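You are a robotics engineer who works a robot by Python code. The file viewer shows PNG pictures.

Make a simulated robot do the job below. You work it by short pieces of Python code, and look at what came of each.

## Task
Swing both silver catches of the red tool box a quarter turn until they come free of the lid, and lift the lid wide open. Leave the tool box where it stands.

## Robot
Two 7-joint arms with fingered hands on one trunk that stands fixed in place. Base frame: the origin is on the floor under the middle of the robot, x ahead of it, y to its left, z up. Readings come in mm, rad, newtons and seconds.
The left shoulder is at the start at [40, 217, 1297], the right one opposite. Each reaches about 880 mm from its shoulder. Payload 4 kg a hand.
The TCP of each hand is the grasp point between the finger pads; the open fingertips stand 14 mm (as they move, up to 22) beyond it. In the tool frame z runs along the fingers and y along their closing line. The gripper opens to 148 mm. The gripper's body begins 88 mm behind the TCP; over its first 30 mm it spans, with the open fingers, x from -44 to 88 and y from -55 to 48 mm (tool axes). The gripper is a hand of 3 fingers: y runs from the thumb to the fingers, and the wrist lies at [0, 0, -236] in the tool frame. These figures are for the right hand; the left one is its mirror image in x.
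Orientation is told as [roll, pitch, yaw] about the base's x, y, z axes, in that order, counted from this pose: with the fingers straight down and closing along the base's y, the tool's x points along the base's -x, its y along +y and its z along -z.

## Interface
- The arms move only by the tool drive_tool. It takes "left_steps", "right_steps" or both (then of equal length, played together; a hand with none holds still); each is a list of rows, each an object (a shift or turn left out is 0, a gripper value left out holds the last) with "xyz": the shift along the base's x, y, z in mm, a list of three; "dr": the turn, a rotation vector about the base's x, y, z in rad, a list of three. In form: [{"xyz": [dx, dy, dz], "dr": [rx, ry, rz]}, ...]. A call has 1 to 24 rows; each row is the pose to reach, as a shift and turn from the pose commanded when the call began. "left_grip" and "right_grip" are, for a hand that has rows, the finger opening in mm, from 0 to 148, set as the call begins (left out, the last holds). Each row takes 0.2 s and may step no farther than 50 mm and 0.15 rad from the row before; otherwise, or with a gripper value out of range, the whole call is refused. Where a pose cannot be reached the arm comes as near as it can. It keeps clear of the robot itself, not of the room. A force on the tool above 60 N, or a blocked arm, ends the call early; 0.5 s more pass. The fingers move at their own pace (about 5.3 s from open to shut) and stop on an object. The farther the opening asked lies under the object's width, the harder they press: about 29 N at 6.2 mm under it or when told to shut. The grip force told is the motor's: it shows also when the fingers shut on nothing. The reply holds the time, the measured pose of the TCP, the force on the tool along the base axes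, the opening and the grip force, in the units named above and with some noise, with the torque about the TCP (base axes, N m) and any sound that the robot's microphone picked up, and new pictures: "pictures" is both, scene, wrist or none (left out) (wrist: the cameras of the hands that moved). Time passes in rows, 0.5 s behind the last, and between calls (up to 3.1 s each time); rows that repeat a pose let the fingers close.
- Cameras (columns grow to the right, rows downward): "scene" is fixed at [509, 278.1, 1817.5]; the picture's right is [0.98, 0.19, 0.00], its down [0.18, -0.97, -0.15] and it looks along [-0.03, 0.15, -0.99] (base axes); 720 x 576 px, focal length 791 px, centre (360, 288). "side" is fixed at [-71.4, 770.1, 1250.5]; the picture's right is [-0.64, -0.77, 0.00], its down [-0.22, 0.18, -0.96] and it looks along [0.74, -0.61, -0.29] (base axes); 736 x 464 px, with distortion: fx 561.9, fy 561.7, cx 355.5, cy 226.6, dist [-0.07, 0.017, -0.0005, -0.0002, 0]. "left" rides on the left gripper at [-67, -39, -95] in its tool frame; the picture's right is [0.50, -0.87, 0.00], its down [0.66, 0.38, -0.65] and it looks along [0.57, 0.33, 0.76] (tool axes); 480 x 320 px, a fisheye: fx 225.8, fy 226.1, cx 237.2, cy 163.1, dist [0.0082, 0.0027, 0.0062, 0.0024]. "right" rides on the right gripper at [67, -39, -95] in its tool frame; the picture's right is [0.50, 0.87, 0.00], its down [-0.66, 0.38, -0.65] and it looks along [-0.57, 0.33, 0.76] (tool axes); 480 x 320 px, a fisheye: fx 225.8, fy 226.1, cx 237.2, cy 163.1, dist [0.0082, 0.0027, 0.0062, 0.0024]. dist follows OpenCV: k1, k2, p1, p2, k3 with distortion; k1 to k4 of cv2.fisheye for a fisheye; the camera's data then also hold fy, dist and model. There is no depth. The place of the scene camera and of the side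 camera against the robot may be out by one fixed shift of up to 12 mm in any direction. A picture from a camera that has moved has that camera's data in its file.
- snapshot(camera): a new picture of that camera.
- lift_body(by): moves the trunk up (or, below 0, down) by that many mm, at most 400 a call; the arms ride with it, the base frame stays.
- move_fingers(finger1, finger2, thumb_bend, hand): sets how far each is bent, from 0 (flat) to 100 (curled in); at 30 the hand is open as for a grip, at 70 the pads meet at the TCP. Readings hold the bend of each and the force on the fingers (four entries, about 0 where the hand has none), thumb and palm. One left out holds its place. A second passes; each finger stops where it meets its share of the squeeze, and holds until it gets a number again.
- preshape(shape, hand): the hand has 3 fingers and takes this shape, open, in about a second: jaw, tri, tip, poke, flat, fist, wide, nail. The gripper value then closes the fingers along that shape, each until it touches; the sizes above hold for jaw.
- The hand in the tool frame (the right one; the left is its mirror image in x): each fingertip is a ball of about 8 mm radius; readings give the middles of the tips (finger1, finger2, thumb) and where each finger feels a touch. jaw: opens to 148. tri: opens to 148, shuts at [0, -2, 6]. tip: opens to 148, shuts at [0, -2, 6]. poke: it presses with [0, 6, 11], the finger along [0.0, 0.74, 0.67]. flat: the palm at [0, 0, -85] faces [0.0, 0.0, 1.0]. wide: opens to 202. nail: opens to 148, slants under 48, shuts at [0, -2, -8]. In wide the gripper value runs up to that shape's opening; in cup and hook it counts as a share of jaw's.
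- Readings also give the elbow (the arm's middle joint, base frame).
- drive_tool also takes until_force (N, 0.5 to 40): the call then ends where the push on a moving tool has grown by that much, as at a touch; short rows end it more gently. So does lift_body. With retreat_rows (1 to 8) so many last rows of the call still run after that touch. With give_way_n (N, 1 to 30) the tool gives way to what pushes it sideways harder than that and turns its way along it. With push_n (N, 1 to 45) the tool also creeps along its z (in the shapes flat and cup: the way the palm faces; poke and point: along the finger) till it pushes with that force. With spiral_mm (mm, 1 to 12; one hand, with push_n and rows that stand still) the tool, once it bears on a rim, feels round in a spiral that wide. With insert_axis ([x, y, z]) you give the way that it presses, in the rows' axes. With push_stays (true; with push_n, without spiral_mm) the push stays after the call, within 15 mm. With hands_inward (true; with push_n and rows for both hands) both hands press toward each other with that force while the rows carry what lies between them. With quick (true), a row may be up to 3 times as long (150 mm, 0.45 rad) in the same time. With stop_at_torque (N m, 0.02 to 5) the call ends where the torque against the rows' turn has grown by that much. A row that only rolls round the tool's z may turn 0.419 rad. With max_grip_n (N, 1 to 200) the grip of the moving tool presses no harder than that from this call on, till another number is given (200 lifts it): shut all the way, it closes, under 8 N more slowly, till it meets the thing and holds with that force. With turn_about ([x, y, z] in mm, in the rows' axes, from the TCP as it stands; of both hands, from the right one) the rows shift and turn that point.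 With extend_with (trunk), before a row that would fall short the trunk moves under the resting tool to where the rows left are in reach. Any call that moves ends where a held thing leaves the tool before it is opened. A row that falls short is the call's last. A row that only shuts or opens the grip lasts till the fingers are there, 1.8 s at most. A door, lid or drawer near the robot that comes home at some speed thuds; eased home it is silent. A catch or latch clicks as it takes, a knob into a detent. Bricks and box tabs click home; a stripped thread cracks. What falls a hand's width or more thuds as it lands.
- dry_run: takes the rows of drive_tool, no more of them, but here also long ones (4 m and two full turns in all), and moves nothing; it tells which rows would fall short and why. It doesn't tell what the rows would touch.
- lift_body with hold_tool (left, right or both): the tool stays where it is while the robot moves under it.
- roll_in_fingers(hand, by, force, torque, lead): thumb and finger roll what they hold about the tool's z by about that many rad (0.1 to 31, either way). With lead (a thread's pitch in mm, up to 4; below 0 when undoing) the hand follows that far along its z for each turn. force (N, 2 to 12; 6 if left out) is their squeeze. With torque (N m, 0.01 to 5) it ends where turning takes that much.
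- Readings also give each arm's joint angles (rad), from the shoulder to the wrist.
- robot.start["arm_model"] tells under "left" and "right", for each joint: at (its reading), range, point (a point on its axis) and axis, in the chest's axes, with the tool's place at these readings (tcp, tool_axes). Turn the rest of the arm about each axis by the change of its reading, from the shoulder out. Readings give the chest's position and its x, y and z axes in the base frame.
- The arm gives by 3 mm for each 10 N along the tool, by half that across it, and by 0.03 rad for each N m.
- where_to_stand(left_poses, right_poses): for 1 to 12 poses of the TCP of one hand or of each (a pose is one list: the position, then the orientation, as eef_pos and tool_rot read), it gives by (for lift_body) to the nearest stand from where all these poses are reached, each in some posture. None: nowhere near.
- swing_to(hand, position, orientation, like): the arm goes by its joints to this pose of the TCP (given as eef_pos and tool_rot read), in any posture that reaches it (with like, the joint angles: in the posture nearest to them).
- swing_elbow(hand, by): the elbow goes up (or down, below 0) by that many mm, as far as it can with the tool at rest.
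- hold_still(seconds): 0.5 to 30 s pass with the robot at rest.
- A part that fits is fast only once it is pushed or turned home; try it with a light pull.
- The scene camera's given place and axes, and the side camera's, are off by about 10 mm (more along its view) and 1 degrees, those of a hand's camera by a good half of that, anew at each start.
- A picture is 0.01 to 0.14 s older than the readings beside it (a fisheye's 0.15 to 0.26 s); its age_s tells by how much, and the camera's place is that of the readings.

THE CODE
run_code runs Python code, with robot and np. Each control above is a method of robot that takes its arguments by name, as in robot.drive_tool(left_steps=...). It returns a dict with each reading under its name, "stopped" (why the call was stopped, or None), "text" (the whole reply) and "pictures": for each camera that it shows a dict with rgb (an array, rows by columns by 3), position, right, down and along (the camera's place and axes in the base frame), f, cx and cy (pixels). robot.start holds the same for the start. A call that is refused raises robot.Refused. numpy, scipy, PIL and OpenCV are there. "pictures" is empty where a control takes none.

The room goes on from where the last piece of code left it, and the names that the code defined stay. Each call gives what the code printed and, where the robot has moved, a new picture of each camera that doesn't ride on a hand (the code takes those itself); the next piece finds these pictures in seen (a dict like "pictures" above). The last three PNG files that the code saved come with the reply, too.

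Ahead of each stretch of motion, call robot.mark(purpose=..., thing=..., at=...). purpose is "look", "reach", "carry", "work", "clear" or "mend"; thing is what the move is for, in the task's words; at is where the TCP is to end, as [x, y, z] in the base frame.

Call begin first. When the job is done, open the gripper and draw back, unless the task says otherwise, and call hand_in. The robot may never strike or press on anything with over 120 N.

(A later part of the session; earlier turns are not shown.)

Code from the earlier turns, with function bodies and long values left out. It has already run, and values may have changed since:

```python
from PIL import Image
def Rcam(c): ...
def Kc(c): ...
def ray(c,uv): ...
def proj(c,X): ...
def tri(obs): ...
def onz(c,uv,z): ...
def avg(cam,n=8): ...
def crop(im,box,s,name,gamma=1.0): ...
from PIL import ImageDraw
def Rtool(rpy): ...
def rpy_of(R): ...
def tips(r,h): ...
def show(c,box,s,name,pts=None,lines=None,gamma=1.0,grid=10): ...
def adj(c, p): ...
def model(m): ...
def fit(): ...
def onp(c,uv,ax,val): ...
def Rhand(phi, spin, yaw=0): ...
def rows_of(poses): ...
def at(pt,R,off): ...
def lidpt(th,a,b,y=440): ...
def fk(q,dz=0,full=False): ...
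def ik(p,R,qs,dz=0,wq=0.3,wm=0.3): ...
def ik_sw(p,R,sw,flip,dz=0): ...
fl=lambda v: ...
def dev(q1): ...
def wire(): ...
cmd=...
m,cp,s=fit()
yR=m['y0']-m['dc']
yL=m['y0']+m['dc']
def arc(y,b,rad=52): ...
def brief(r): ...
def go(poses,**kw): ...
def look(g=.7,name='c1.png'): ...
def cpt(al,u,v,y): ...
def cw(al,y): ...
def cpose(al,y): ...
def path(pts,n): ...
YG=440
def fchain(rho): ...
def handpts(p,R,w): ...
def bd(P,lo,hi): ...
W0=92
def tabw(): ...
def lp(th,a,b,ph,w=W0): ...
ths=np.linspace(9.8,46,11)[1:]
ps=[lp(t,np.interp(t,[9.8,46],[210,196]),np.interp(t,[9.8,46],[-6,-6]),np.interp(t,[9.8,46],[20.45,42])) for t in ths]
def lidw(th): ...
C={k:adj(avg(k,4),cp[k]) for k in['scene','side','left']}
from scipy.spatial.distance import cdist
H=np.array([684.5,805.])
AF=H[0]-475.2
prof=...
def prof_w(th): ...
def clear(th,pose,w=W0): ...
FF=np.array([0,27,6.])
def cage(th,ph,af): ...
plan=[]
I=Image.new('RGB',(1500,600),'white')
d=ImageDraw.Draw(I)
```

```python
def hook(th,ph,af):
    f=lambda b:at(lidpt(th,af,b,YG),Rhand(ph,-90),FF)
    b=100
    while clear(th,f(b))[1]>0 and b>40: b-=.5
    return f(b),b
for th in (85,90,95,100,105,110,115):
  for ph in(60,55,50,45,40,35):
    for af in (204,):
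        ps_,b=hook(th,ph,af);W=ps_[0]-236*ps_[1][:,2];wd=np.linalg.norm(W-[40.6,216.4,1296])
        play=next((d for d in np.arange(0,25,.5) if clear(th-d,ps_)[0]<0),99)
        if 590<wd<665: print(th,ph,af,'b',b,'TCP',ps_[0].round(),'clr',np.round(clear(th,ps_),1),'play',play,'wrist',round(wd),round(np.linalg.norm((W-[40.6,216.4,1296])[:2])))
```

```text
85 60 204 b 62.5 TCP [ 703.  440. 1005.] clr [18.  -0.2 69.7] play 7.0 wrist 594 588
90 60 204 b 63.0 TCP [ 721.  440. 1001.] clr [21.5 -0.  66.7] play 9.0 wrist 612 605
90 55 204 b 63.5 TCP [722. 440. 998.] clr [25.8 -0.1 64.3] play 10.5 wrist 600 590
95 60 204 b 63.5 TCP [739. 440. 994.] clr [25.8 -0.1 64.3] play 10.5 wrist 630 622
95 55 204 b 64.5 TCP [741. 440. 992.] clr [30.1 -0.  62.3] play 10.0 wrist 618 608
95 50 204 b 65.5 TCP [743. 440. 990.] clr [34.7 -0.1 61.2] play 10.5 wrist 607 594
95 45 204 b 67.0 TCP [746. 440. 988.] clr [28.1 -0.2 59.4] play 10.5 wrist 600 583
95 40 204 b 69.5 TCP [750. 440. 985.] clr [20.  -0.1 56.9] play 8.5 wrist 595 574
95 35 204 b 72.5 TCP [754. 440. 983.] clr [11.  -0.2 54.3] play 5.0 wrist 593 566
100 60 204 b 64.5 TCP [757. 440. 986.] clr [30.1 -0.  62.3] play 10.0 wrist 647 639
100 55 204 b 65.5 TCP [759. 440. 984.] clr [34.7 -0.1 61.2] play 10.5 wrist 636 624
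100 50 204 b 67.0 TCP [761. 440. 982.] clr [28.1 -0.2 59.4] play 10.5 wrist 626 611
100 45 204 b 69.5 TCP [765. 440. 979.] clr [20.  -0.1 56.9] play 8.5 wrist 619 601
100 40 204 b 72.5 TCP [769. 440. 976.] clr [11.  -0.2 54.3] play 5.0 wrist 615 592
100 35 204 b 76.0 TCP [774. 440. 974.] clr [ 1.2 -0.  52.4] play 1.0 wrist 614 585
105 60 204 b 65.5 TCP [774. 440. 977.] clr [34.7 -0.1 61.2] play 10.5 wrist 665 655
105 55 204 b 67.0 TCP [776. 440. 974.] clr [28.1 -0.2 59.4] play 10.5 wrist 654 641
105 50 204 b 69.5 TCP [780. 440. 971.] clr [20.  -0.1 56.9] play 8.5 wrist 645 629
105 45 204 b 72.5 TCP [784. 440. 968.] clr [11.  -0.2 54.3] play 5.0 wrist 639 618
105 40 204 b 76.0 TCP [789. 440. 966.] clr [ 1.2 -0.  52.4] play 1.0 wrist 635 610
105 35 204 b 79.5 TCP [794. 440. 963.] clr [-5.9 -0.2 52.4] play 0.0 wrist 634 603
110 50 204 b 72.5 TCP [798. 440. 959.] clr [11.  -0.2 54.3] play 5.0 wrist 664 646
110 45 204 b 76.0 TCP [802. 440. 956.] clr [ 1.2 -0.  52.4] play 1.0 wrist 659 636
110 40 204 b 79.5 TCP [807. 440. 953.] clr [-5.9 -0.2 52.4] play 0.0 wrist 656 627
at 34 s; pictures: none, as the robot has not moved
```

```python
ps=[]
for th in np.linspace(49.5,80,8):
    ph=np.interp(th,[45,60,72,80],[42,52,57,57]);af=np.interp(th,[45,60,80],[202,197,190])
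    p_,b=cage(th,ph,af);ps.append(p_);print(round(th),round(ph),p_[0].round(),np.round(clear(th,p_),1))
d=robot.dry_run(left_steps=rows_of(ps+[hook(95,54,204)[0],hook(100,50,204)[0],hook(105,44,204)[0]]));print(d['text'])
r=go(ps,until_force=8)
C={k:adj(avg(k,4),cp[k]) for k in['scene','side','left']}
show(C['left'],(0,0,480,320),3,'c1.png',None,lidw(90),grid=20,gamma=.6)
show(C['side'],(0,120,440,464),3,'c2.png',None,lidw(90),grid=20,gamma=.6)
show(C['scene'],(290,40,700,520),2.5,'c3.png',None,lidw(90),grid=20)
```

```text
50 45 [588. 440. 991.] [-0.5 12.  81.6]
54 48 [604. 440. 996.] [-0.  11.8 78.3]
58 51 [ 620.  440. 1001.] [-0.4 12.5 75. ]
63 53 [ 637.  440. 1003.] [-0.1 12.6 70.8]
67 55 [ 656.  440. 1005.] [-0.  14.8 65.7]
71 57 [ 676.  440. 1005.] [-0.2 17.7 60.2]
76 57 [ 699.  440. 1003.] [-0.2 22.6 51.7]
80 57 [ 723.  440. 1000.] [-0.  28.3 42.2]
every row is in reach
left fingertips at the last pose, as now bent (base frame): [[808.0, 393.0, 983.0], [808.0, 487.0, 983.0], [751.0, 440.0, 925.0]]
stopped None | t 41.1 | pos [722.6, 439.7, 1000.8] F [0.9, -0.1, 0.7] T [-0.02, 0.02, 0.06] ff [0.9, 0.3, 0.0, 0.0, 0.1, 0.0] w 92.3
  tips [[748.6, 393.6, 1010.5], [748.9, 487.3, 1010.6], [680.7, 439.6, 966.9]] q [1.154, 0.737, -0.969, 0.962, 1.415, -1.257, 0.48] elbow [310.7, 439.0, 1194.9] chest [6.2, 2.3, 1294.9]
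   left_touch [[-49.9, 22.6, -4.3], None, None]
   left joints allow a turn about the tool's z of [3.491, -2.618]
  err [ 0.  -0.3  1.3]
at 41 s; pictures: scene, side, c1.png, c2.png, c3.png
```

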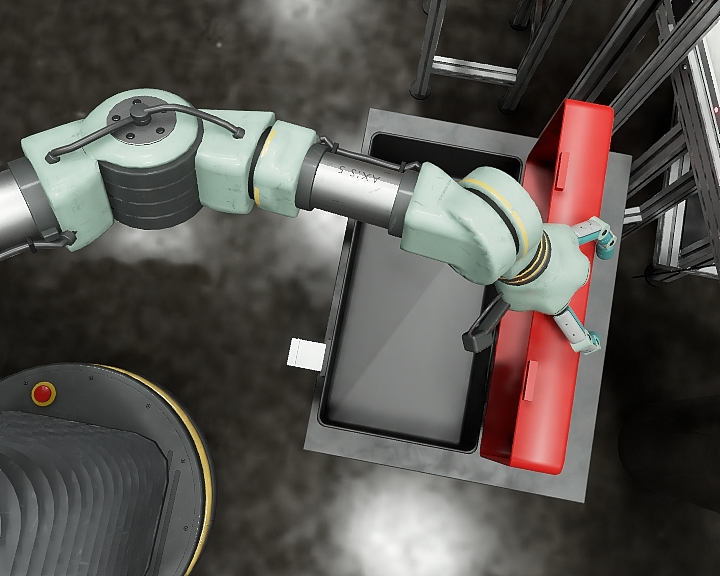

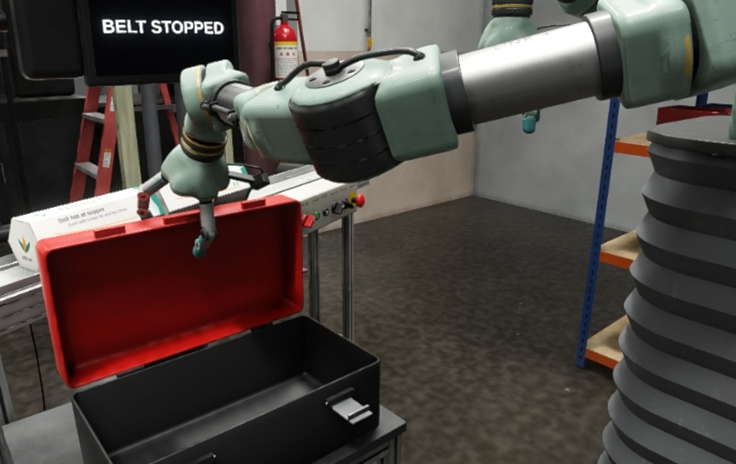

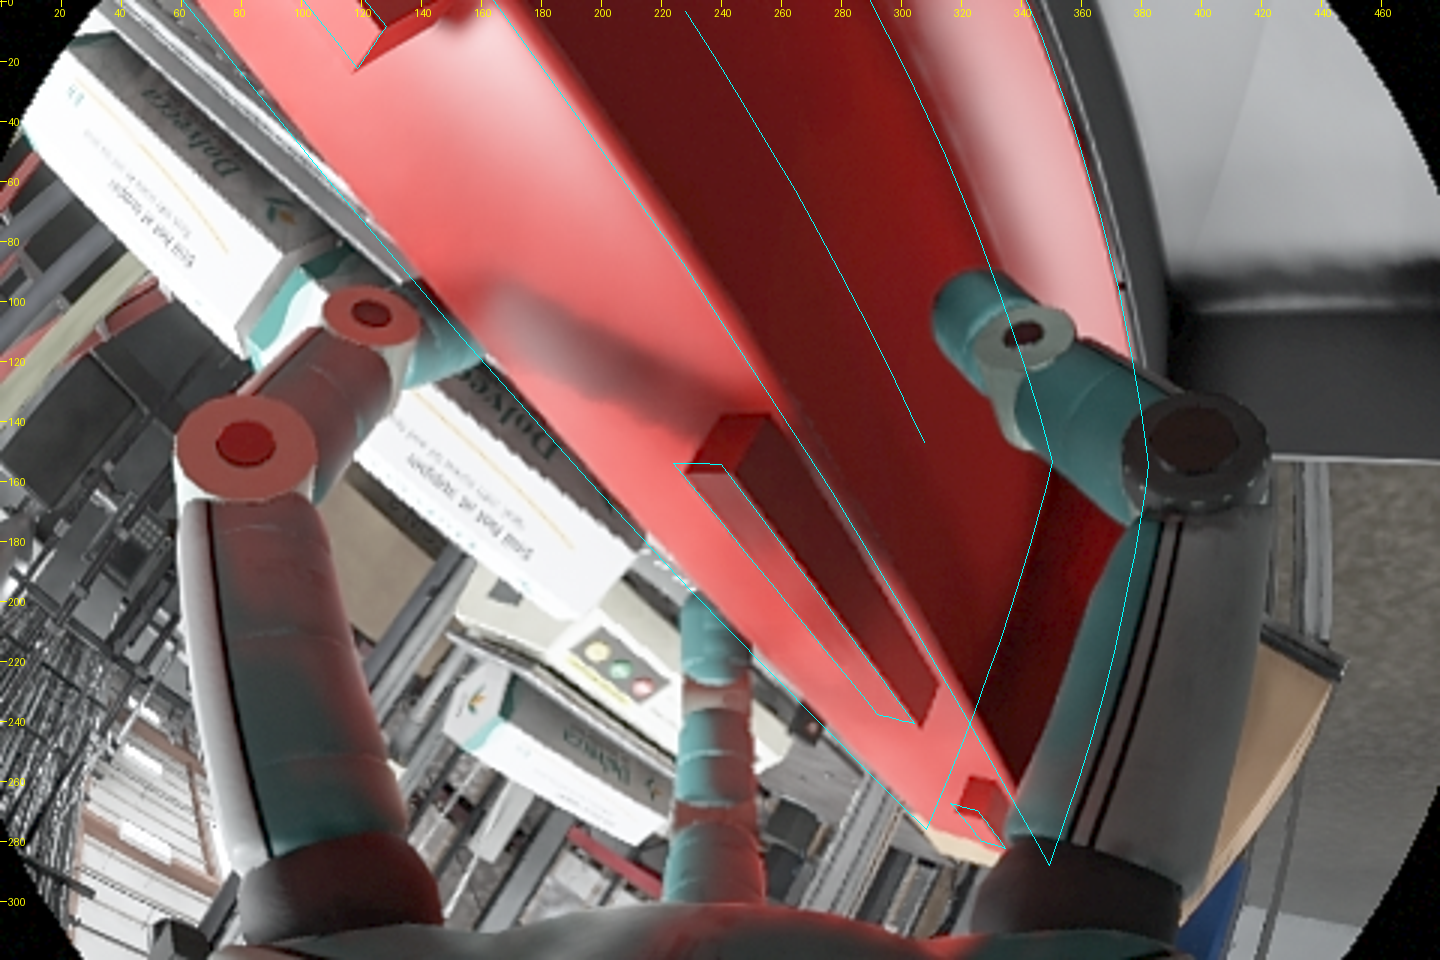

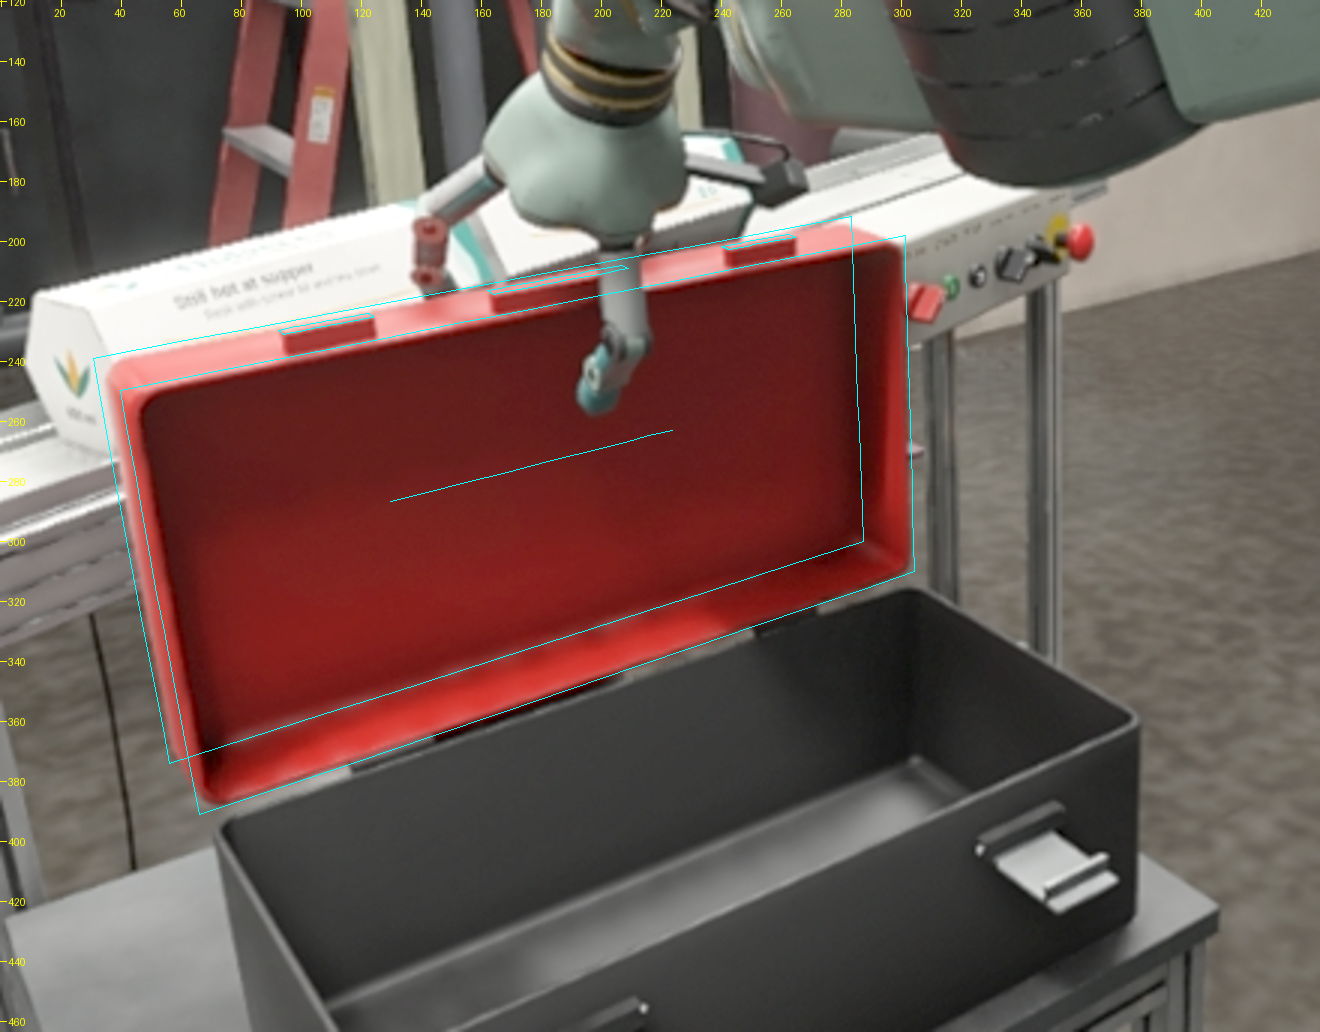

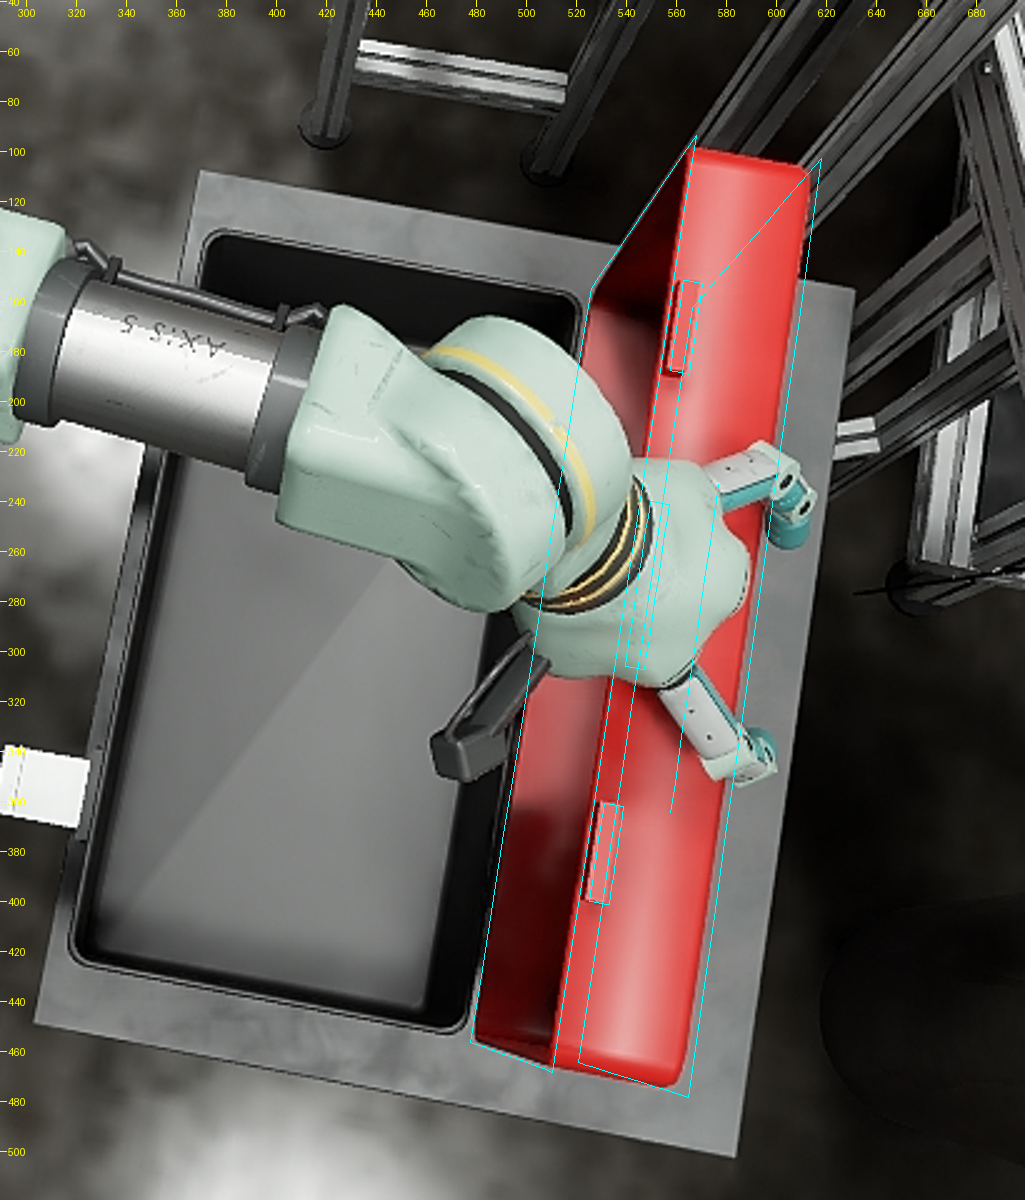

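```python
Rn=cmd['R'];cor=lidpt(89.5,AF,55,YG);off=Rn.T@(cor-cmd['p']);print(off)
def lean(th,ph,zc): return at(lidpt(th,AF,55,YG),Rhand(ph,-90),np.array([0,off[1],zc]))
ps=[]
for th in np.linspace(91.5,105,7):
    ph=np.interp(th,[89.5,95,100,105],[57,54.5,50.5,45]);p_=lean(th,ph,np.interp(th,[89.5,105],[off[2],1]));ps.append(p_)
    print(round(th,1),round(ph),p_[0].round(),np.round(clear(th,p_),1),round(np.linalg.norm(p_[0]-236*p_[1][:,2]-[40.6,216.4,1296])))
d=robot.dry_run(left_steps=rows_of(ps));print(d['text'])
r=go(ps,until_force=5)
C={k:adj(avg(k,4),cp[k]) for k in['scene','side','left']}
show(C['left'],(0,0,480,320),3,'c1.png',None,lidw(105),grid=20,gamma=.6)
show(C['side'],(0,120,440,464),3,'c2.png',None,lidw(105),grid=20,gamma=.6)
show(C['scene'],(290,40,720,520),2.5,'c3.png',None,lidw(105),grid=20)
```

```text
[-0.         20.93469507 -4.56144515]
91.5 56 [730. 440. 998.] [24.3  2.1 62.7] 609
93.8 55 [738. 440. 996.] [26.5  2.2 62.6] 614
96.0 54 [746. 440. 993.] [29.2  2.3 62.6] 618
98.2 52 [753. 440. 990.] [32.3  2.3 63. ] 621
100.5 50 [761. 440. 987.] [30.5  2.2 63.4] 624
102.8 47 [769. 440. 983.] [25.9  2.  63.4] 627
105.0 45 [776. 440. 979.] [21.1  1.8 63.9] 629
every row is in reach
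left fingertips at the last pose, as now bent (base frame): [[800.0, 394.0, 994.0], [800.0, 487.0, 994.0], [742.0, 440.0, 936.0]]
stopped None | t 43.9 | pos [777.9, 440.1, 978.4] F [2.1, -0.1, 0.4] T [0.04, 0.05, 0.06] ff [1.3, 0.5, 0.1, 0.0, 0.0, 0.0] w 93.0
  tips [[800.4, 392.8, 993.6], [801.5, 487.8, 993.4], [744.0, 439.9, 936.4]] q [1.119, 0.618, -0.915, 0.71, 1.299, -0.862, 0.197] elbow [327.9, 408.2, 1175.8] chest [6.6, 2.0, 1294.9]
   left_touch [[-49.5, 22.3, 0.6], [49.0, 21.8, -1.6], None]
   left joints allow a turn about the tool's z of [3.142, -2.967]
  err [ 1.6  0.1 -0.4]
at 44 s; pictures: scene, side, c1.png, c2.png, c3.png
```

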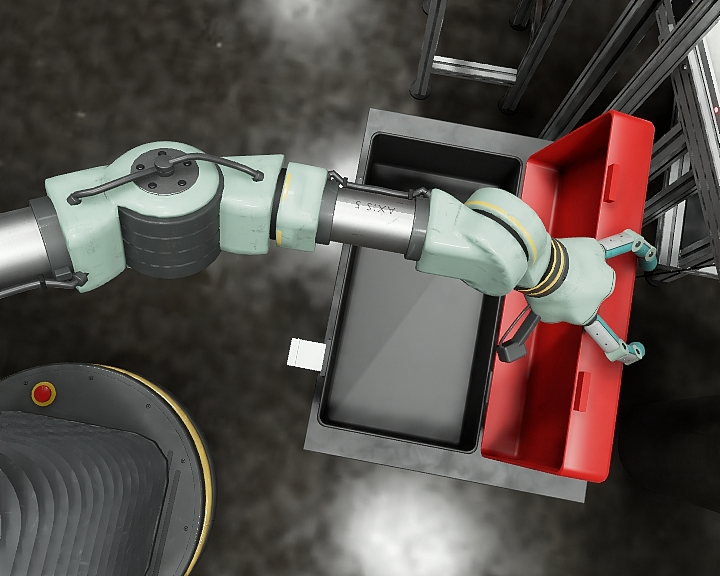

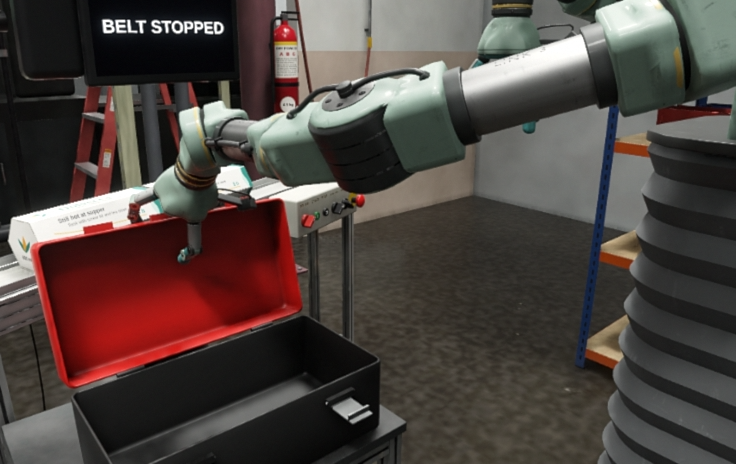

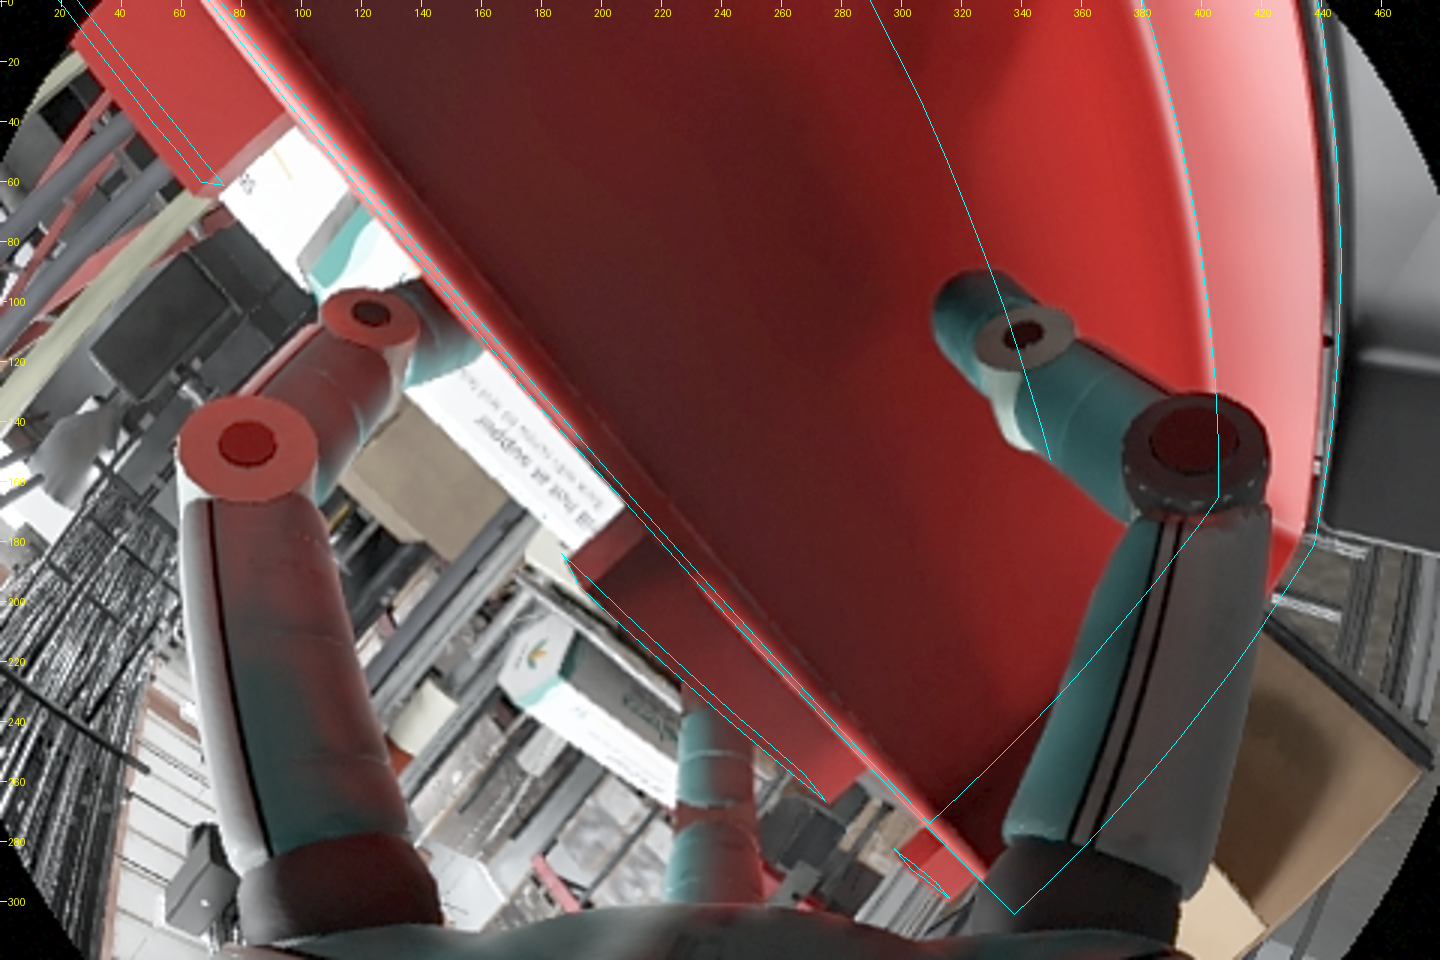

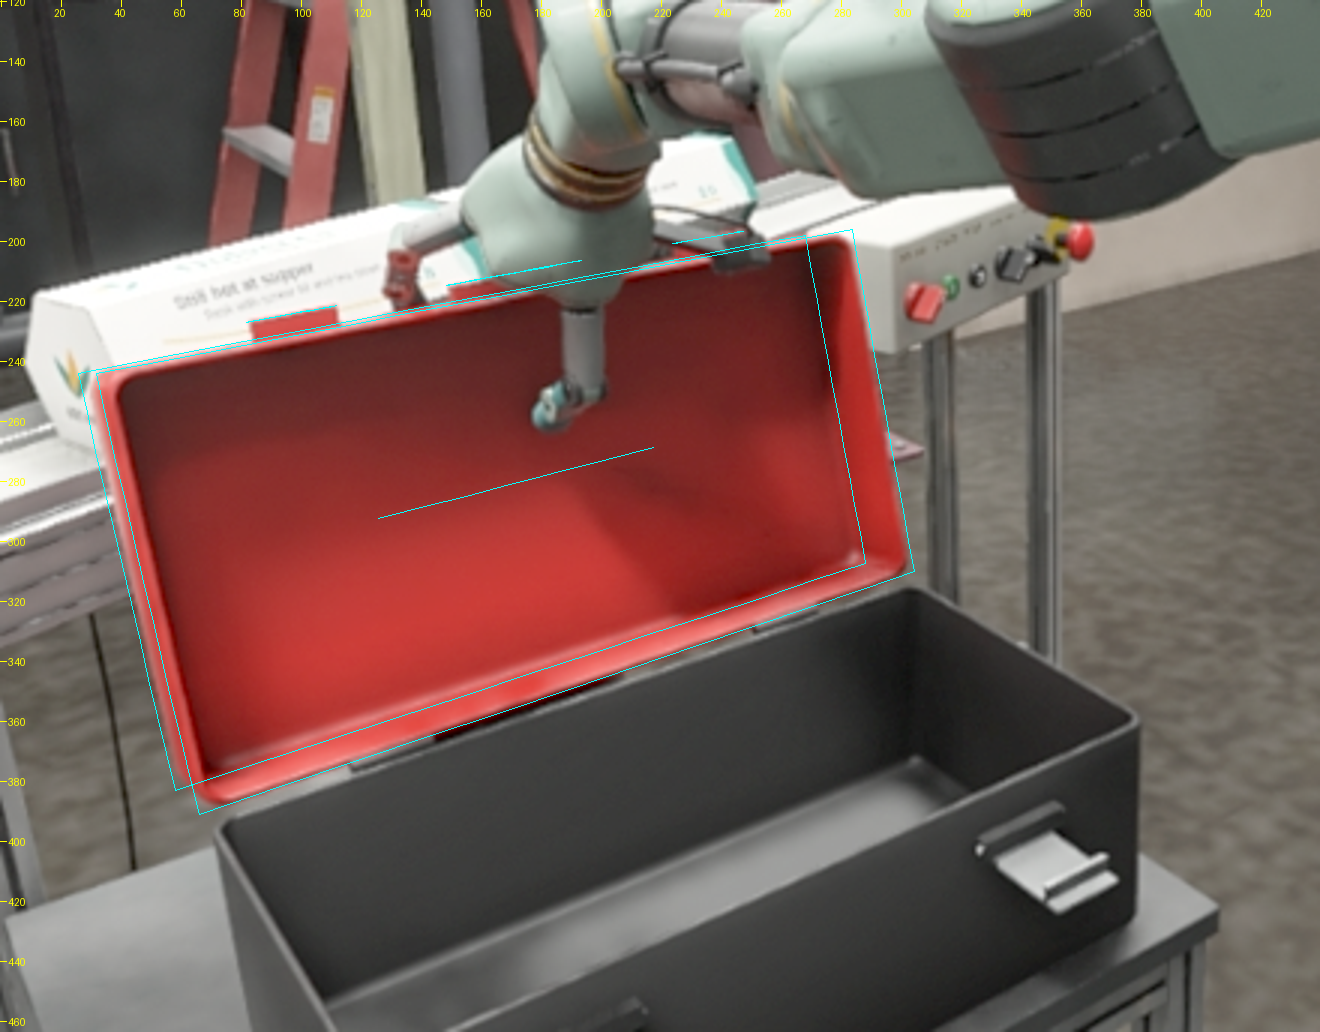

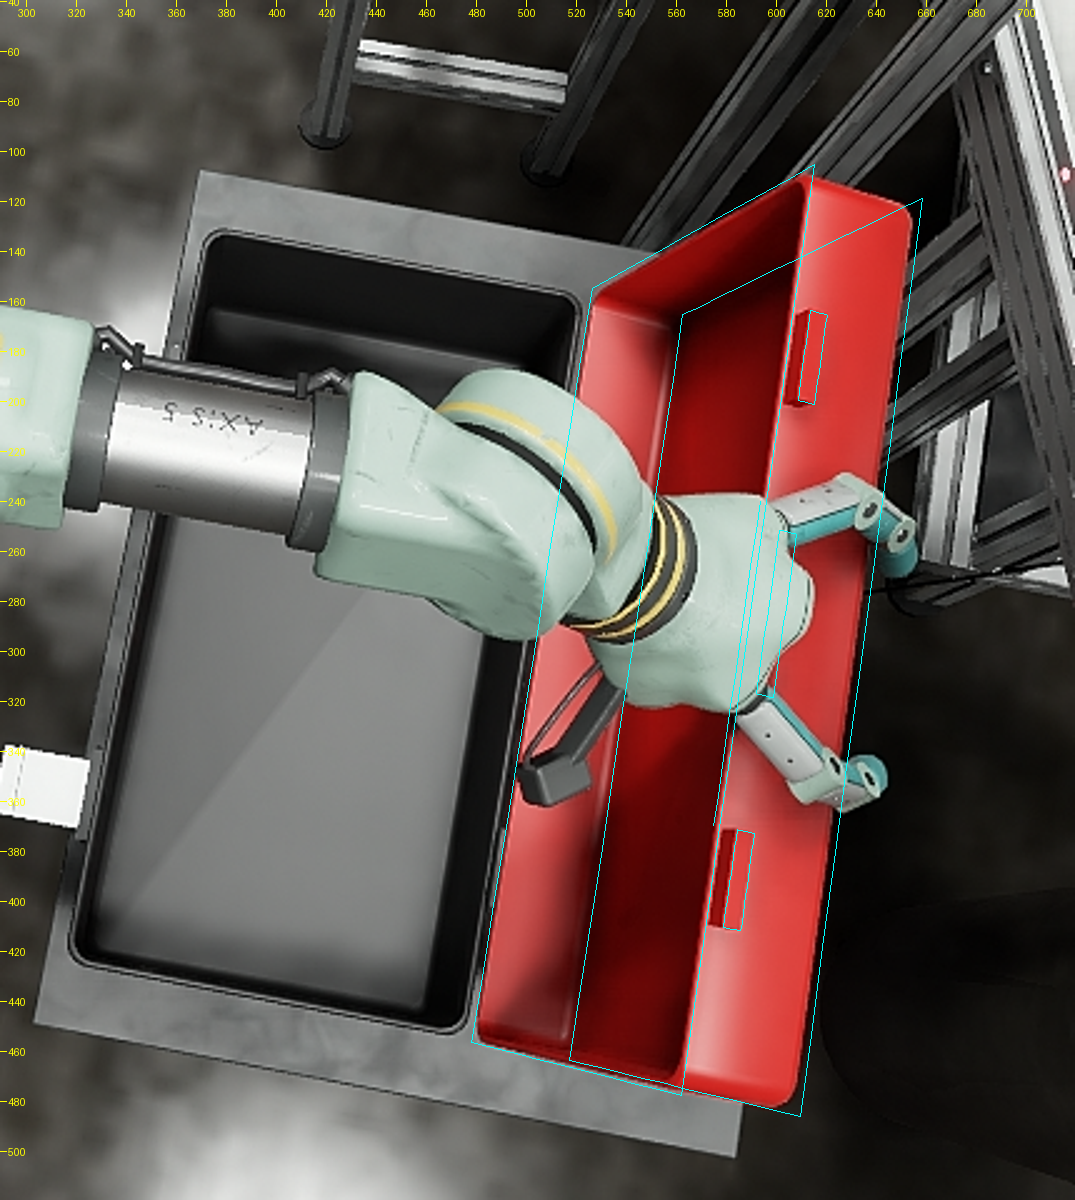

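```python
for the,phe,zc in[(110,41,4),(110.5,40,4.5),(111,39,5),(112,38,5),(115,42,5)]:
    ps=[lean(105+(the-105)*s_,45+(phe-45)*s_,1+(zc-1)*s_) for s_ in np.linspace(0,1,6)[1:]];p_=ps[-1]
    P_=handpts(*p_,W0)[:,[0,2]];Dm=cdist(P_,prof_w(the)).min(1)-8
    print(the,phe,p_[0].round(),np.round(clear(the,p_),1),Dm[:24:2].round(),round(np.linalg.norm(p_[0]-236*p_[1][:,2]-[40.6,216.4,1296])))
    print(robot.dry_run(left_steps=rows_of(ps))['text'])
```

```text
110 41 [791. 440. 970.] [13.   1.  66.7] [32. 22. 14. 12. 12. 10. 12.  7.  5.  2.  1.  2.] 638
every row is in reach
left fingertips at the last pose, as now bent (base frame): [[813.0, 393.0, 986.0], [813.0, 487.0, 986.0], [760.0, 440.0, 925.0]]
110.5 40 [792. 440. 969.] [11.6  0.9 67.4] [32. 21. 13. 11. 11.  9. 11.  7.  4.  2.  1.  1.] 638
every row is in reach
left fingertips at the last pose, as now bent (base frame): [[814.0, 393.0, 985.0], [814.0, 487.0, 985.0], [762.0, 440.0, 923.0]]
111 39 [794. 440. 968.] [10.2  0.7 68.1] [32. 21. 13. 10. 10.  7. 10.  6.  4.  2.  1.  1.] 638
every row is in reach
left fingertips at the last pose, as now bent (base frame): [[816.0, 393.0, 985.0], [816.0, 487.0, 985.0], [765.0, 440.0, 922.0]]
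112 38 [797. 440. 965.] [ 7.7  0.5 68.6] [31. 21. 11.  8.  8.  6.  9.  6.  3.  2.  1.  1.] 640
every row is in reach
left fingertips at the last pose, as now bent (base frame): [[819.0, 393.0, 983.0], [819.0, 487.0, 983.0], [769.0, 440.0, 919.0]]
115 42 [805. 440. 959.] [ 9.   0.6 68.3] [32. 21. 12.  9.  9.  6.  9.  6.  4.  2.  1.  1.] 655
left hand would fall short: row 5 (row 5: the arm is stretched; short by 9.0 mm and 0.017 rad; the last pose is in reach with the trunk moved by -50.0 mm; with extend_with the robot looks for a place from which the rows are in reach)
left fingertips at the last pose, as now bent (base frame): [[828.0, 393.0, 975.0], [828.0, 487.0, 975.0], [773.0, 440.0, 915.0]]
at 44 s; pictures: scene, side
```

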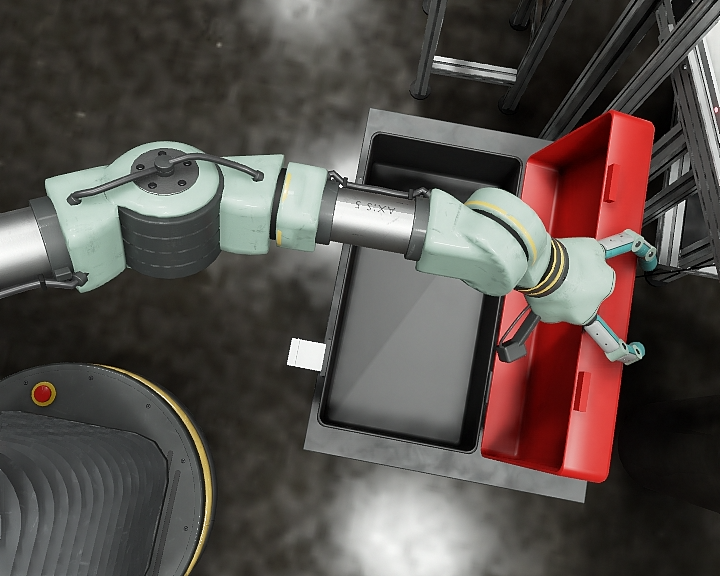

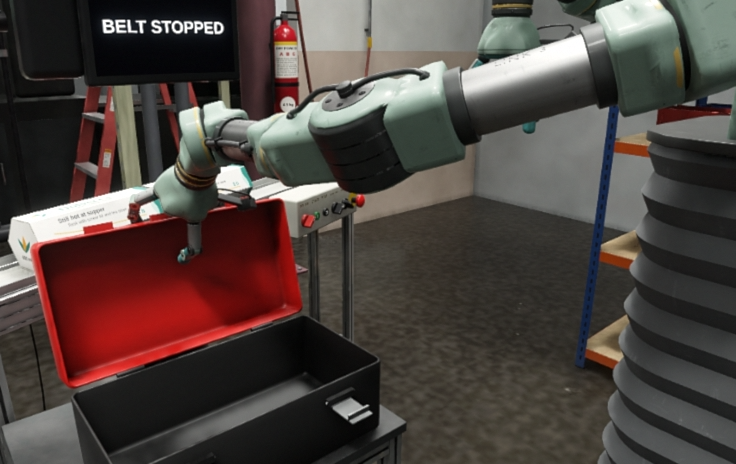

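```python
def lean2(th,ph,zc,pr): return at(lidpt(th,AF,55,YG),Rhand(ph,-90),np.array([0,off[1]+pr,zc]))
ps=[lean2(105+6*s_,45-4*s_,1+2.5*s_,1.5*s_) for s_ in np.linspace(0,1,7)[1:]]
print(robot.dry_run(left_steps=rows_of(ps))['text'])
r=go(ps,until_force=6)
C={k:adj(avg(k,4),cp[k]) for k in['scene','side','left']}
show(C['left'],(0,0,480,320),3,'c1.png',None,lidw(110),grid=20,gamma=.6)
show(C['scene'],(290,40,720,520),2.5,'c3.png',None,lidw(110),grid=20)
```

```text
every row is in reach
left fingertips at the last pose, as now bent (base frame): [[816.0, 393.0, 982.0], [816.0, 487.0, 982.0], [763.0, 440.0, 921.0]]
stopped None | t 45.7 | pos [794.6, 440.9, 965.9] F [-0.8, -0.9, 1.1] T [0.03, 0.1, 0.03] ff [0.0, 0.0, 0.0, 0.0, 1.6, 0.1] w 92.3
  tips [[817.6, 394.9, 982.3], [817.1, 488.6, 982.5], [763.7, 440.7, 921.7]] q [1.129, 0.534, -0.873, 0.517, 1.339, -0.709, -0.031] elbow [342.9, 383.4, 1175.2] chest [5.3, 1.8, 1295.4]
   left_touch [None, None, [0.2, -51.1, 11.9]]
   left joints allow a turn about the tool's z of [2.967, -3.142]
  err [ 1.1  0.9 -0.2]
at 46 s; pictures: scene, side, c1.png, c3.png
```

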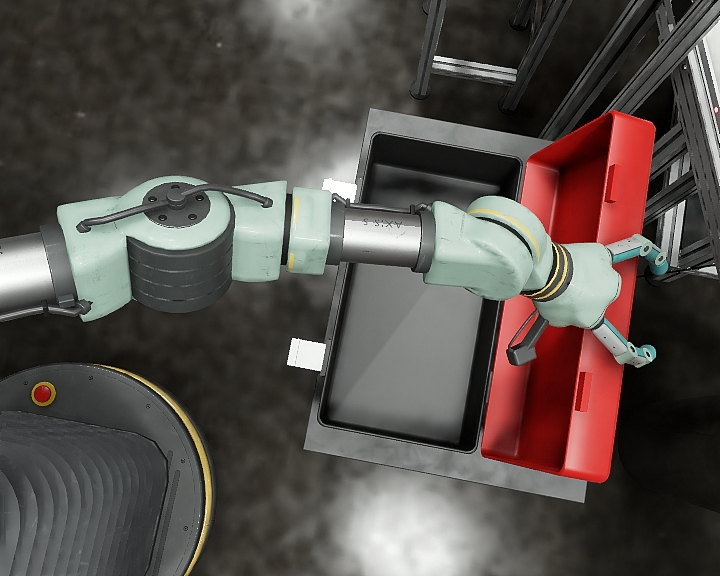

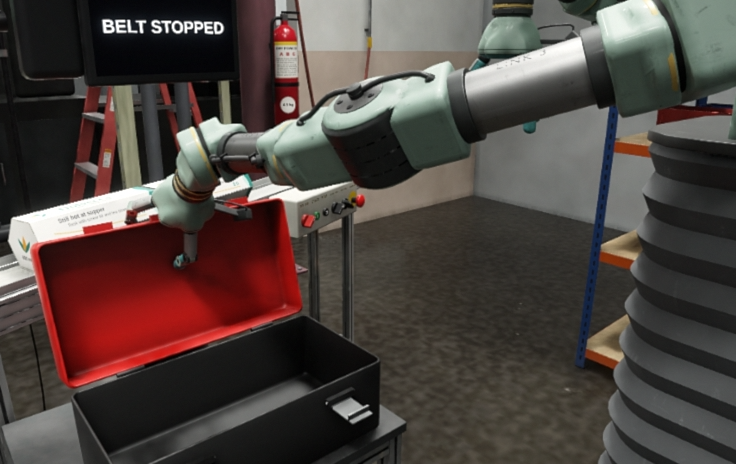

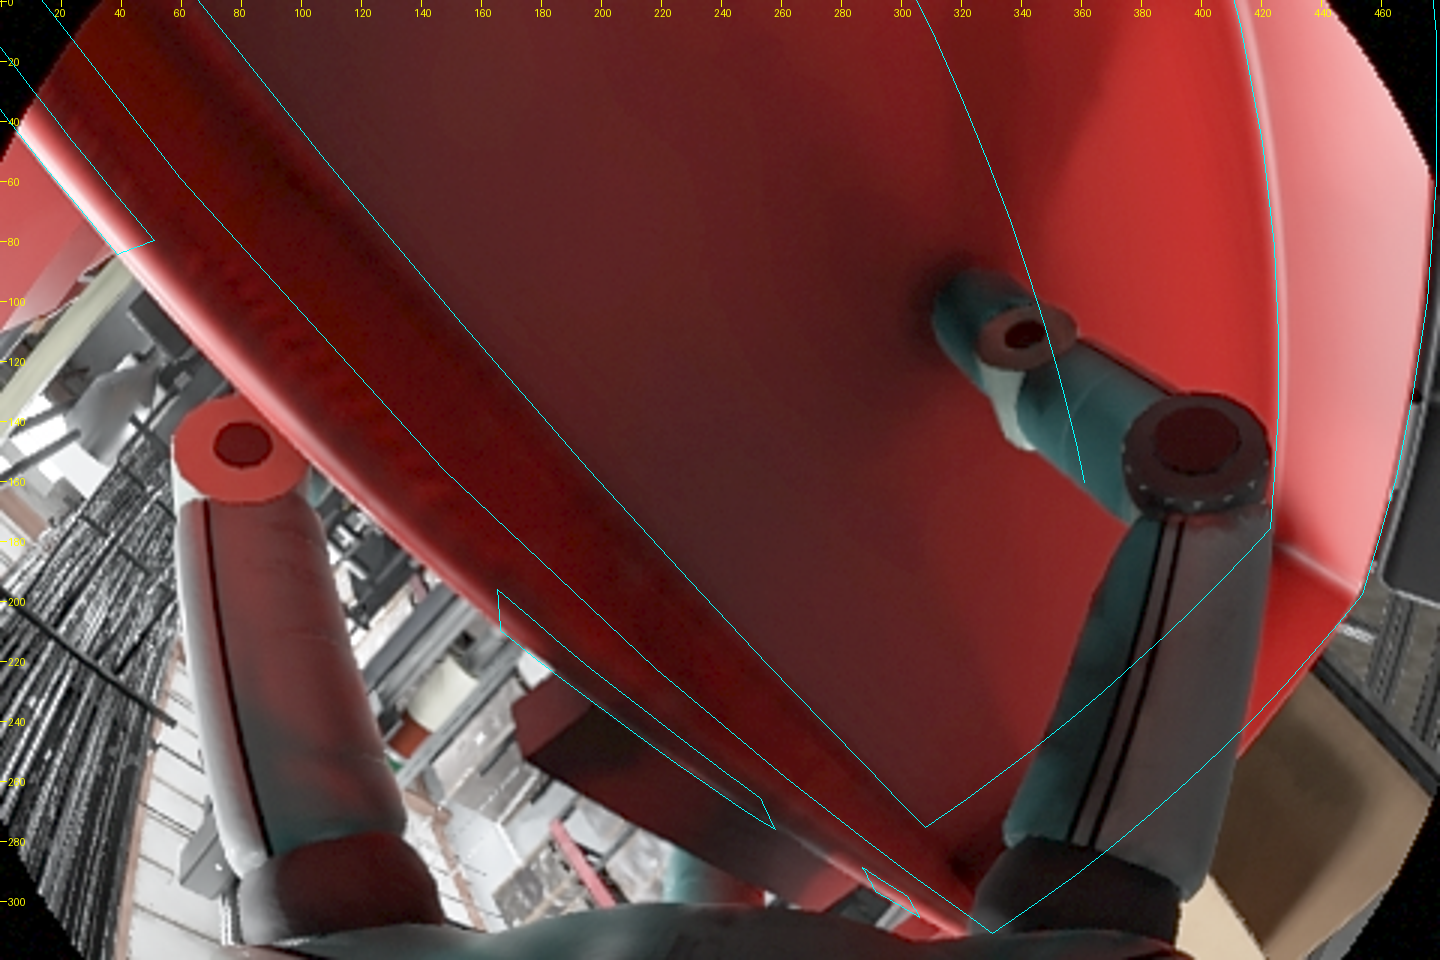

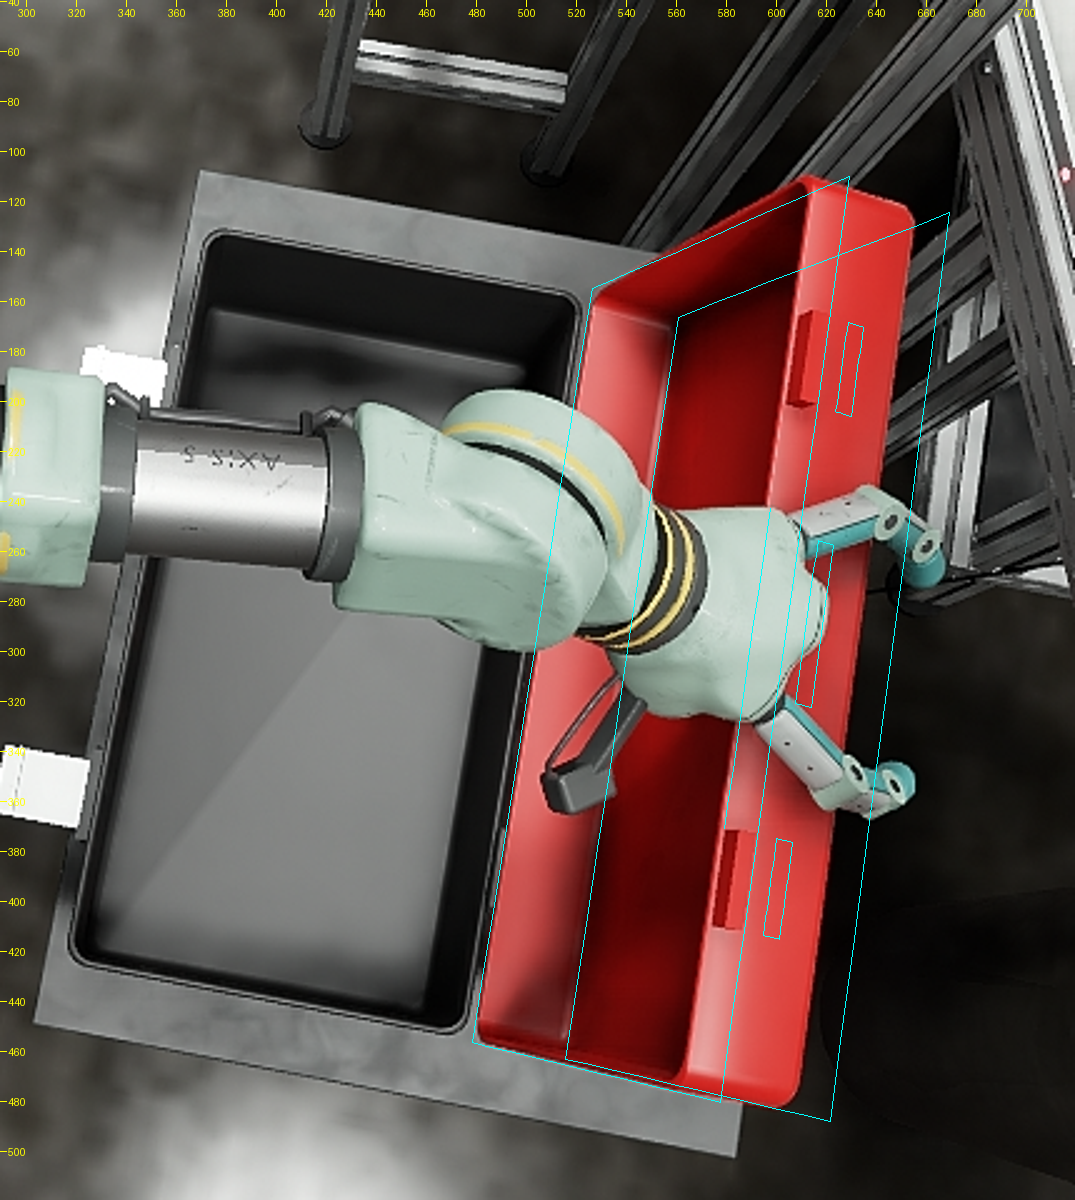

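```python
p0=cmd['p'].copy()
pp=path([p0,p0+[-28,0,29],p0+[-75,0,72],p0+[-170,-8,118],p0+[-290,-25,140]],13)
ps=[(p,cmd['R'].copy()) for p in pp]
cl=[np.round(clear(105.5,q,min(148,W0+5.6*(i+1))),0) for i,q in enumerate(ps)];print(np.array(cl).T)
print(np.array([np.round(clear(105.5,q,W0),0) for q in ps]).T)
d=robot.dry_run(left_steps=rows_of(ps));print(d['text'])
if np.min(cl)>0 and 'every row' in d['text']:
    robot.mark(purpose='clear',thing='lid of the red tool box',at=fl(pp[-1]))
    r=go(ps,left_grip=148)
    C={k:adj(avg(k,4),cp[k]) for k in['scene','side','left']}
    w_=lidw(105.5)+cw(90,yR)+cw(90,yL)
    show(C['left'],(0,0,480,320),3,'c1.png',None,w_,grid=20,gamma=.6)
    show(C['scene'],(260,40,720,520),2.5,'c3.png',None,w_+lidw(0)[12:16],grid=20,gamma=.7)
```

```text
[[  9.  26.  42.  45.  64.  94. 129. 164. 197. 227. 251. 270. 280.]
 [  5.   8.  18.  25.  42.  70. 101. 130. 159. 185. 207. 223. 233.]
 [ 56.  71.  92. 120. 151. 186. 221. 255. 286. 314. 337. 355. 365.]]
[[  8.  23.  34.  34.  53.  84. 119. 153. 184. 213. 237. 255. 266.]
 [  4.   6.  14.  20.  38.  67.  99. 130. 160. 186. 209. 226. 236.]
 [ 56.  71.  92. 120. 151. 186. 221. 255. 286. 314. 337. 355. 365.]]
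every row is in reach
left fingertips at the last pose, as now bent (base frame): [[526.0, 369.0, 1122.0], [526.0, 462.0, 1122.0], [473.0, 415.0, 1061.0]]
stopped None | t 49.1 | pos [503.0, 414.6, 1106.9] F [-0.2, 0.0, 0.0] T [-0.03, 0.04, 0.0] ff [0.0, 0.0, 0.1, 0.1, 0.0, 0.0] w 147.0
  tips [[534.5, 343.4, 1133.4], [534.4, 485.1, 1134.0], [453.2, 413.9, 1040.9]] q [0.805, 1.475, -0.874, 2.241, 1.119, -1.138, 1.267] elbow [94.0, 576.8, 1271.9] chest [4.4, 3.0, 1295.6]
   left joints allow a turn about the tool's z of [4.189, -1.745]
  err [-0.5 -0.4  0.8]
at 49 s; pictures: scene, side, c1.png, c3.png
```

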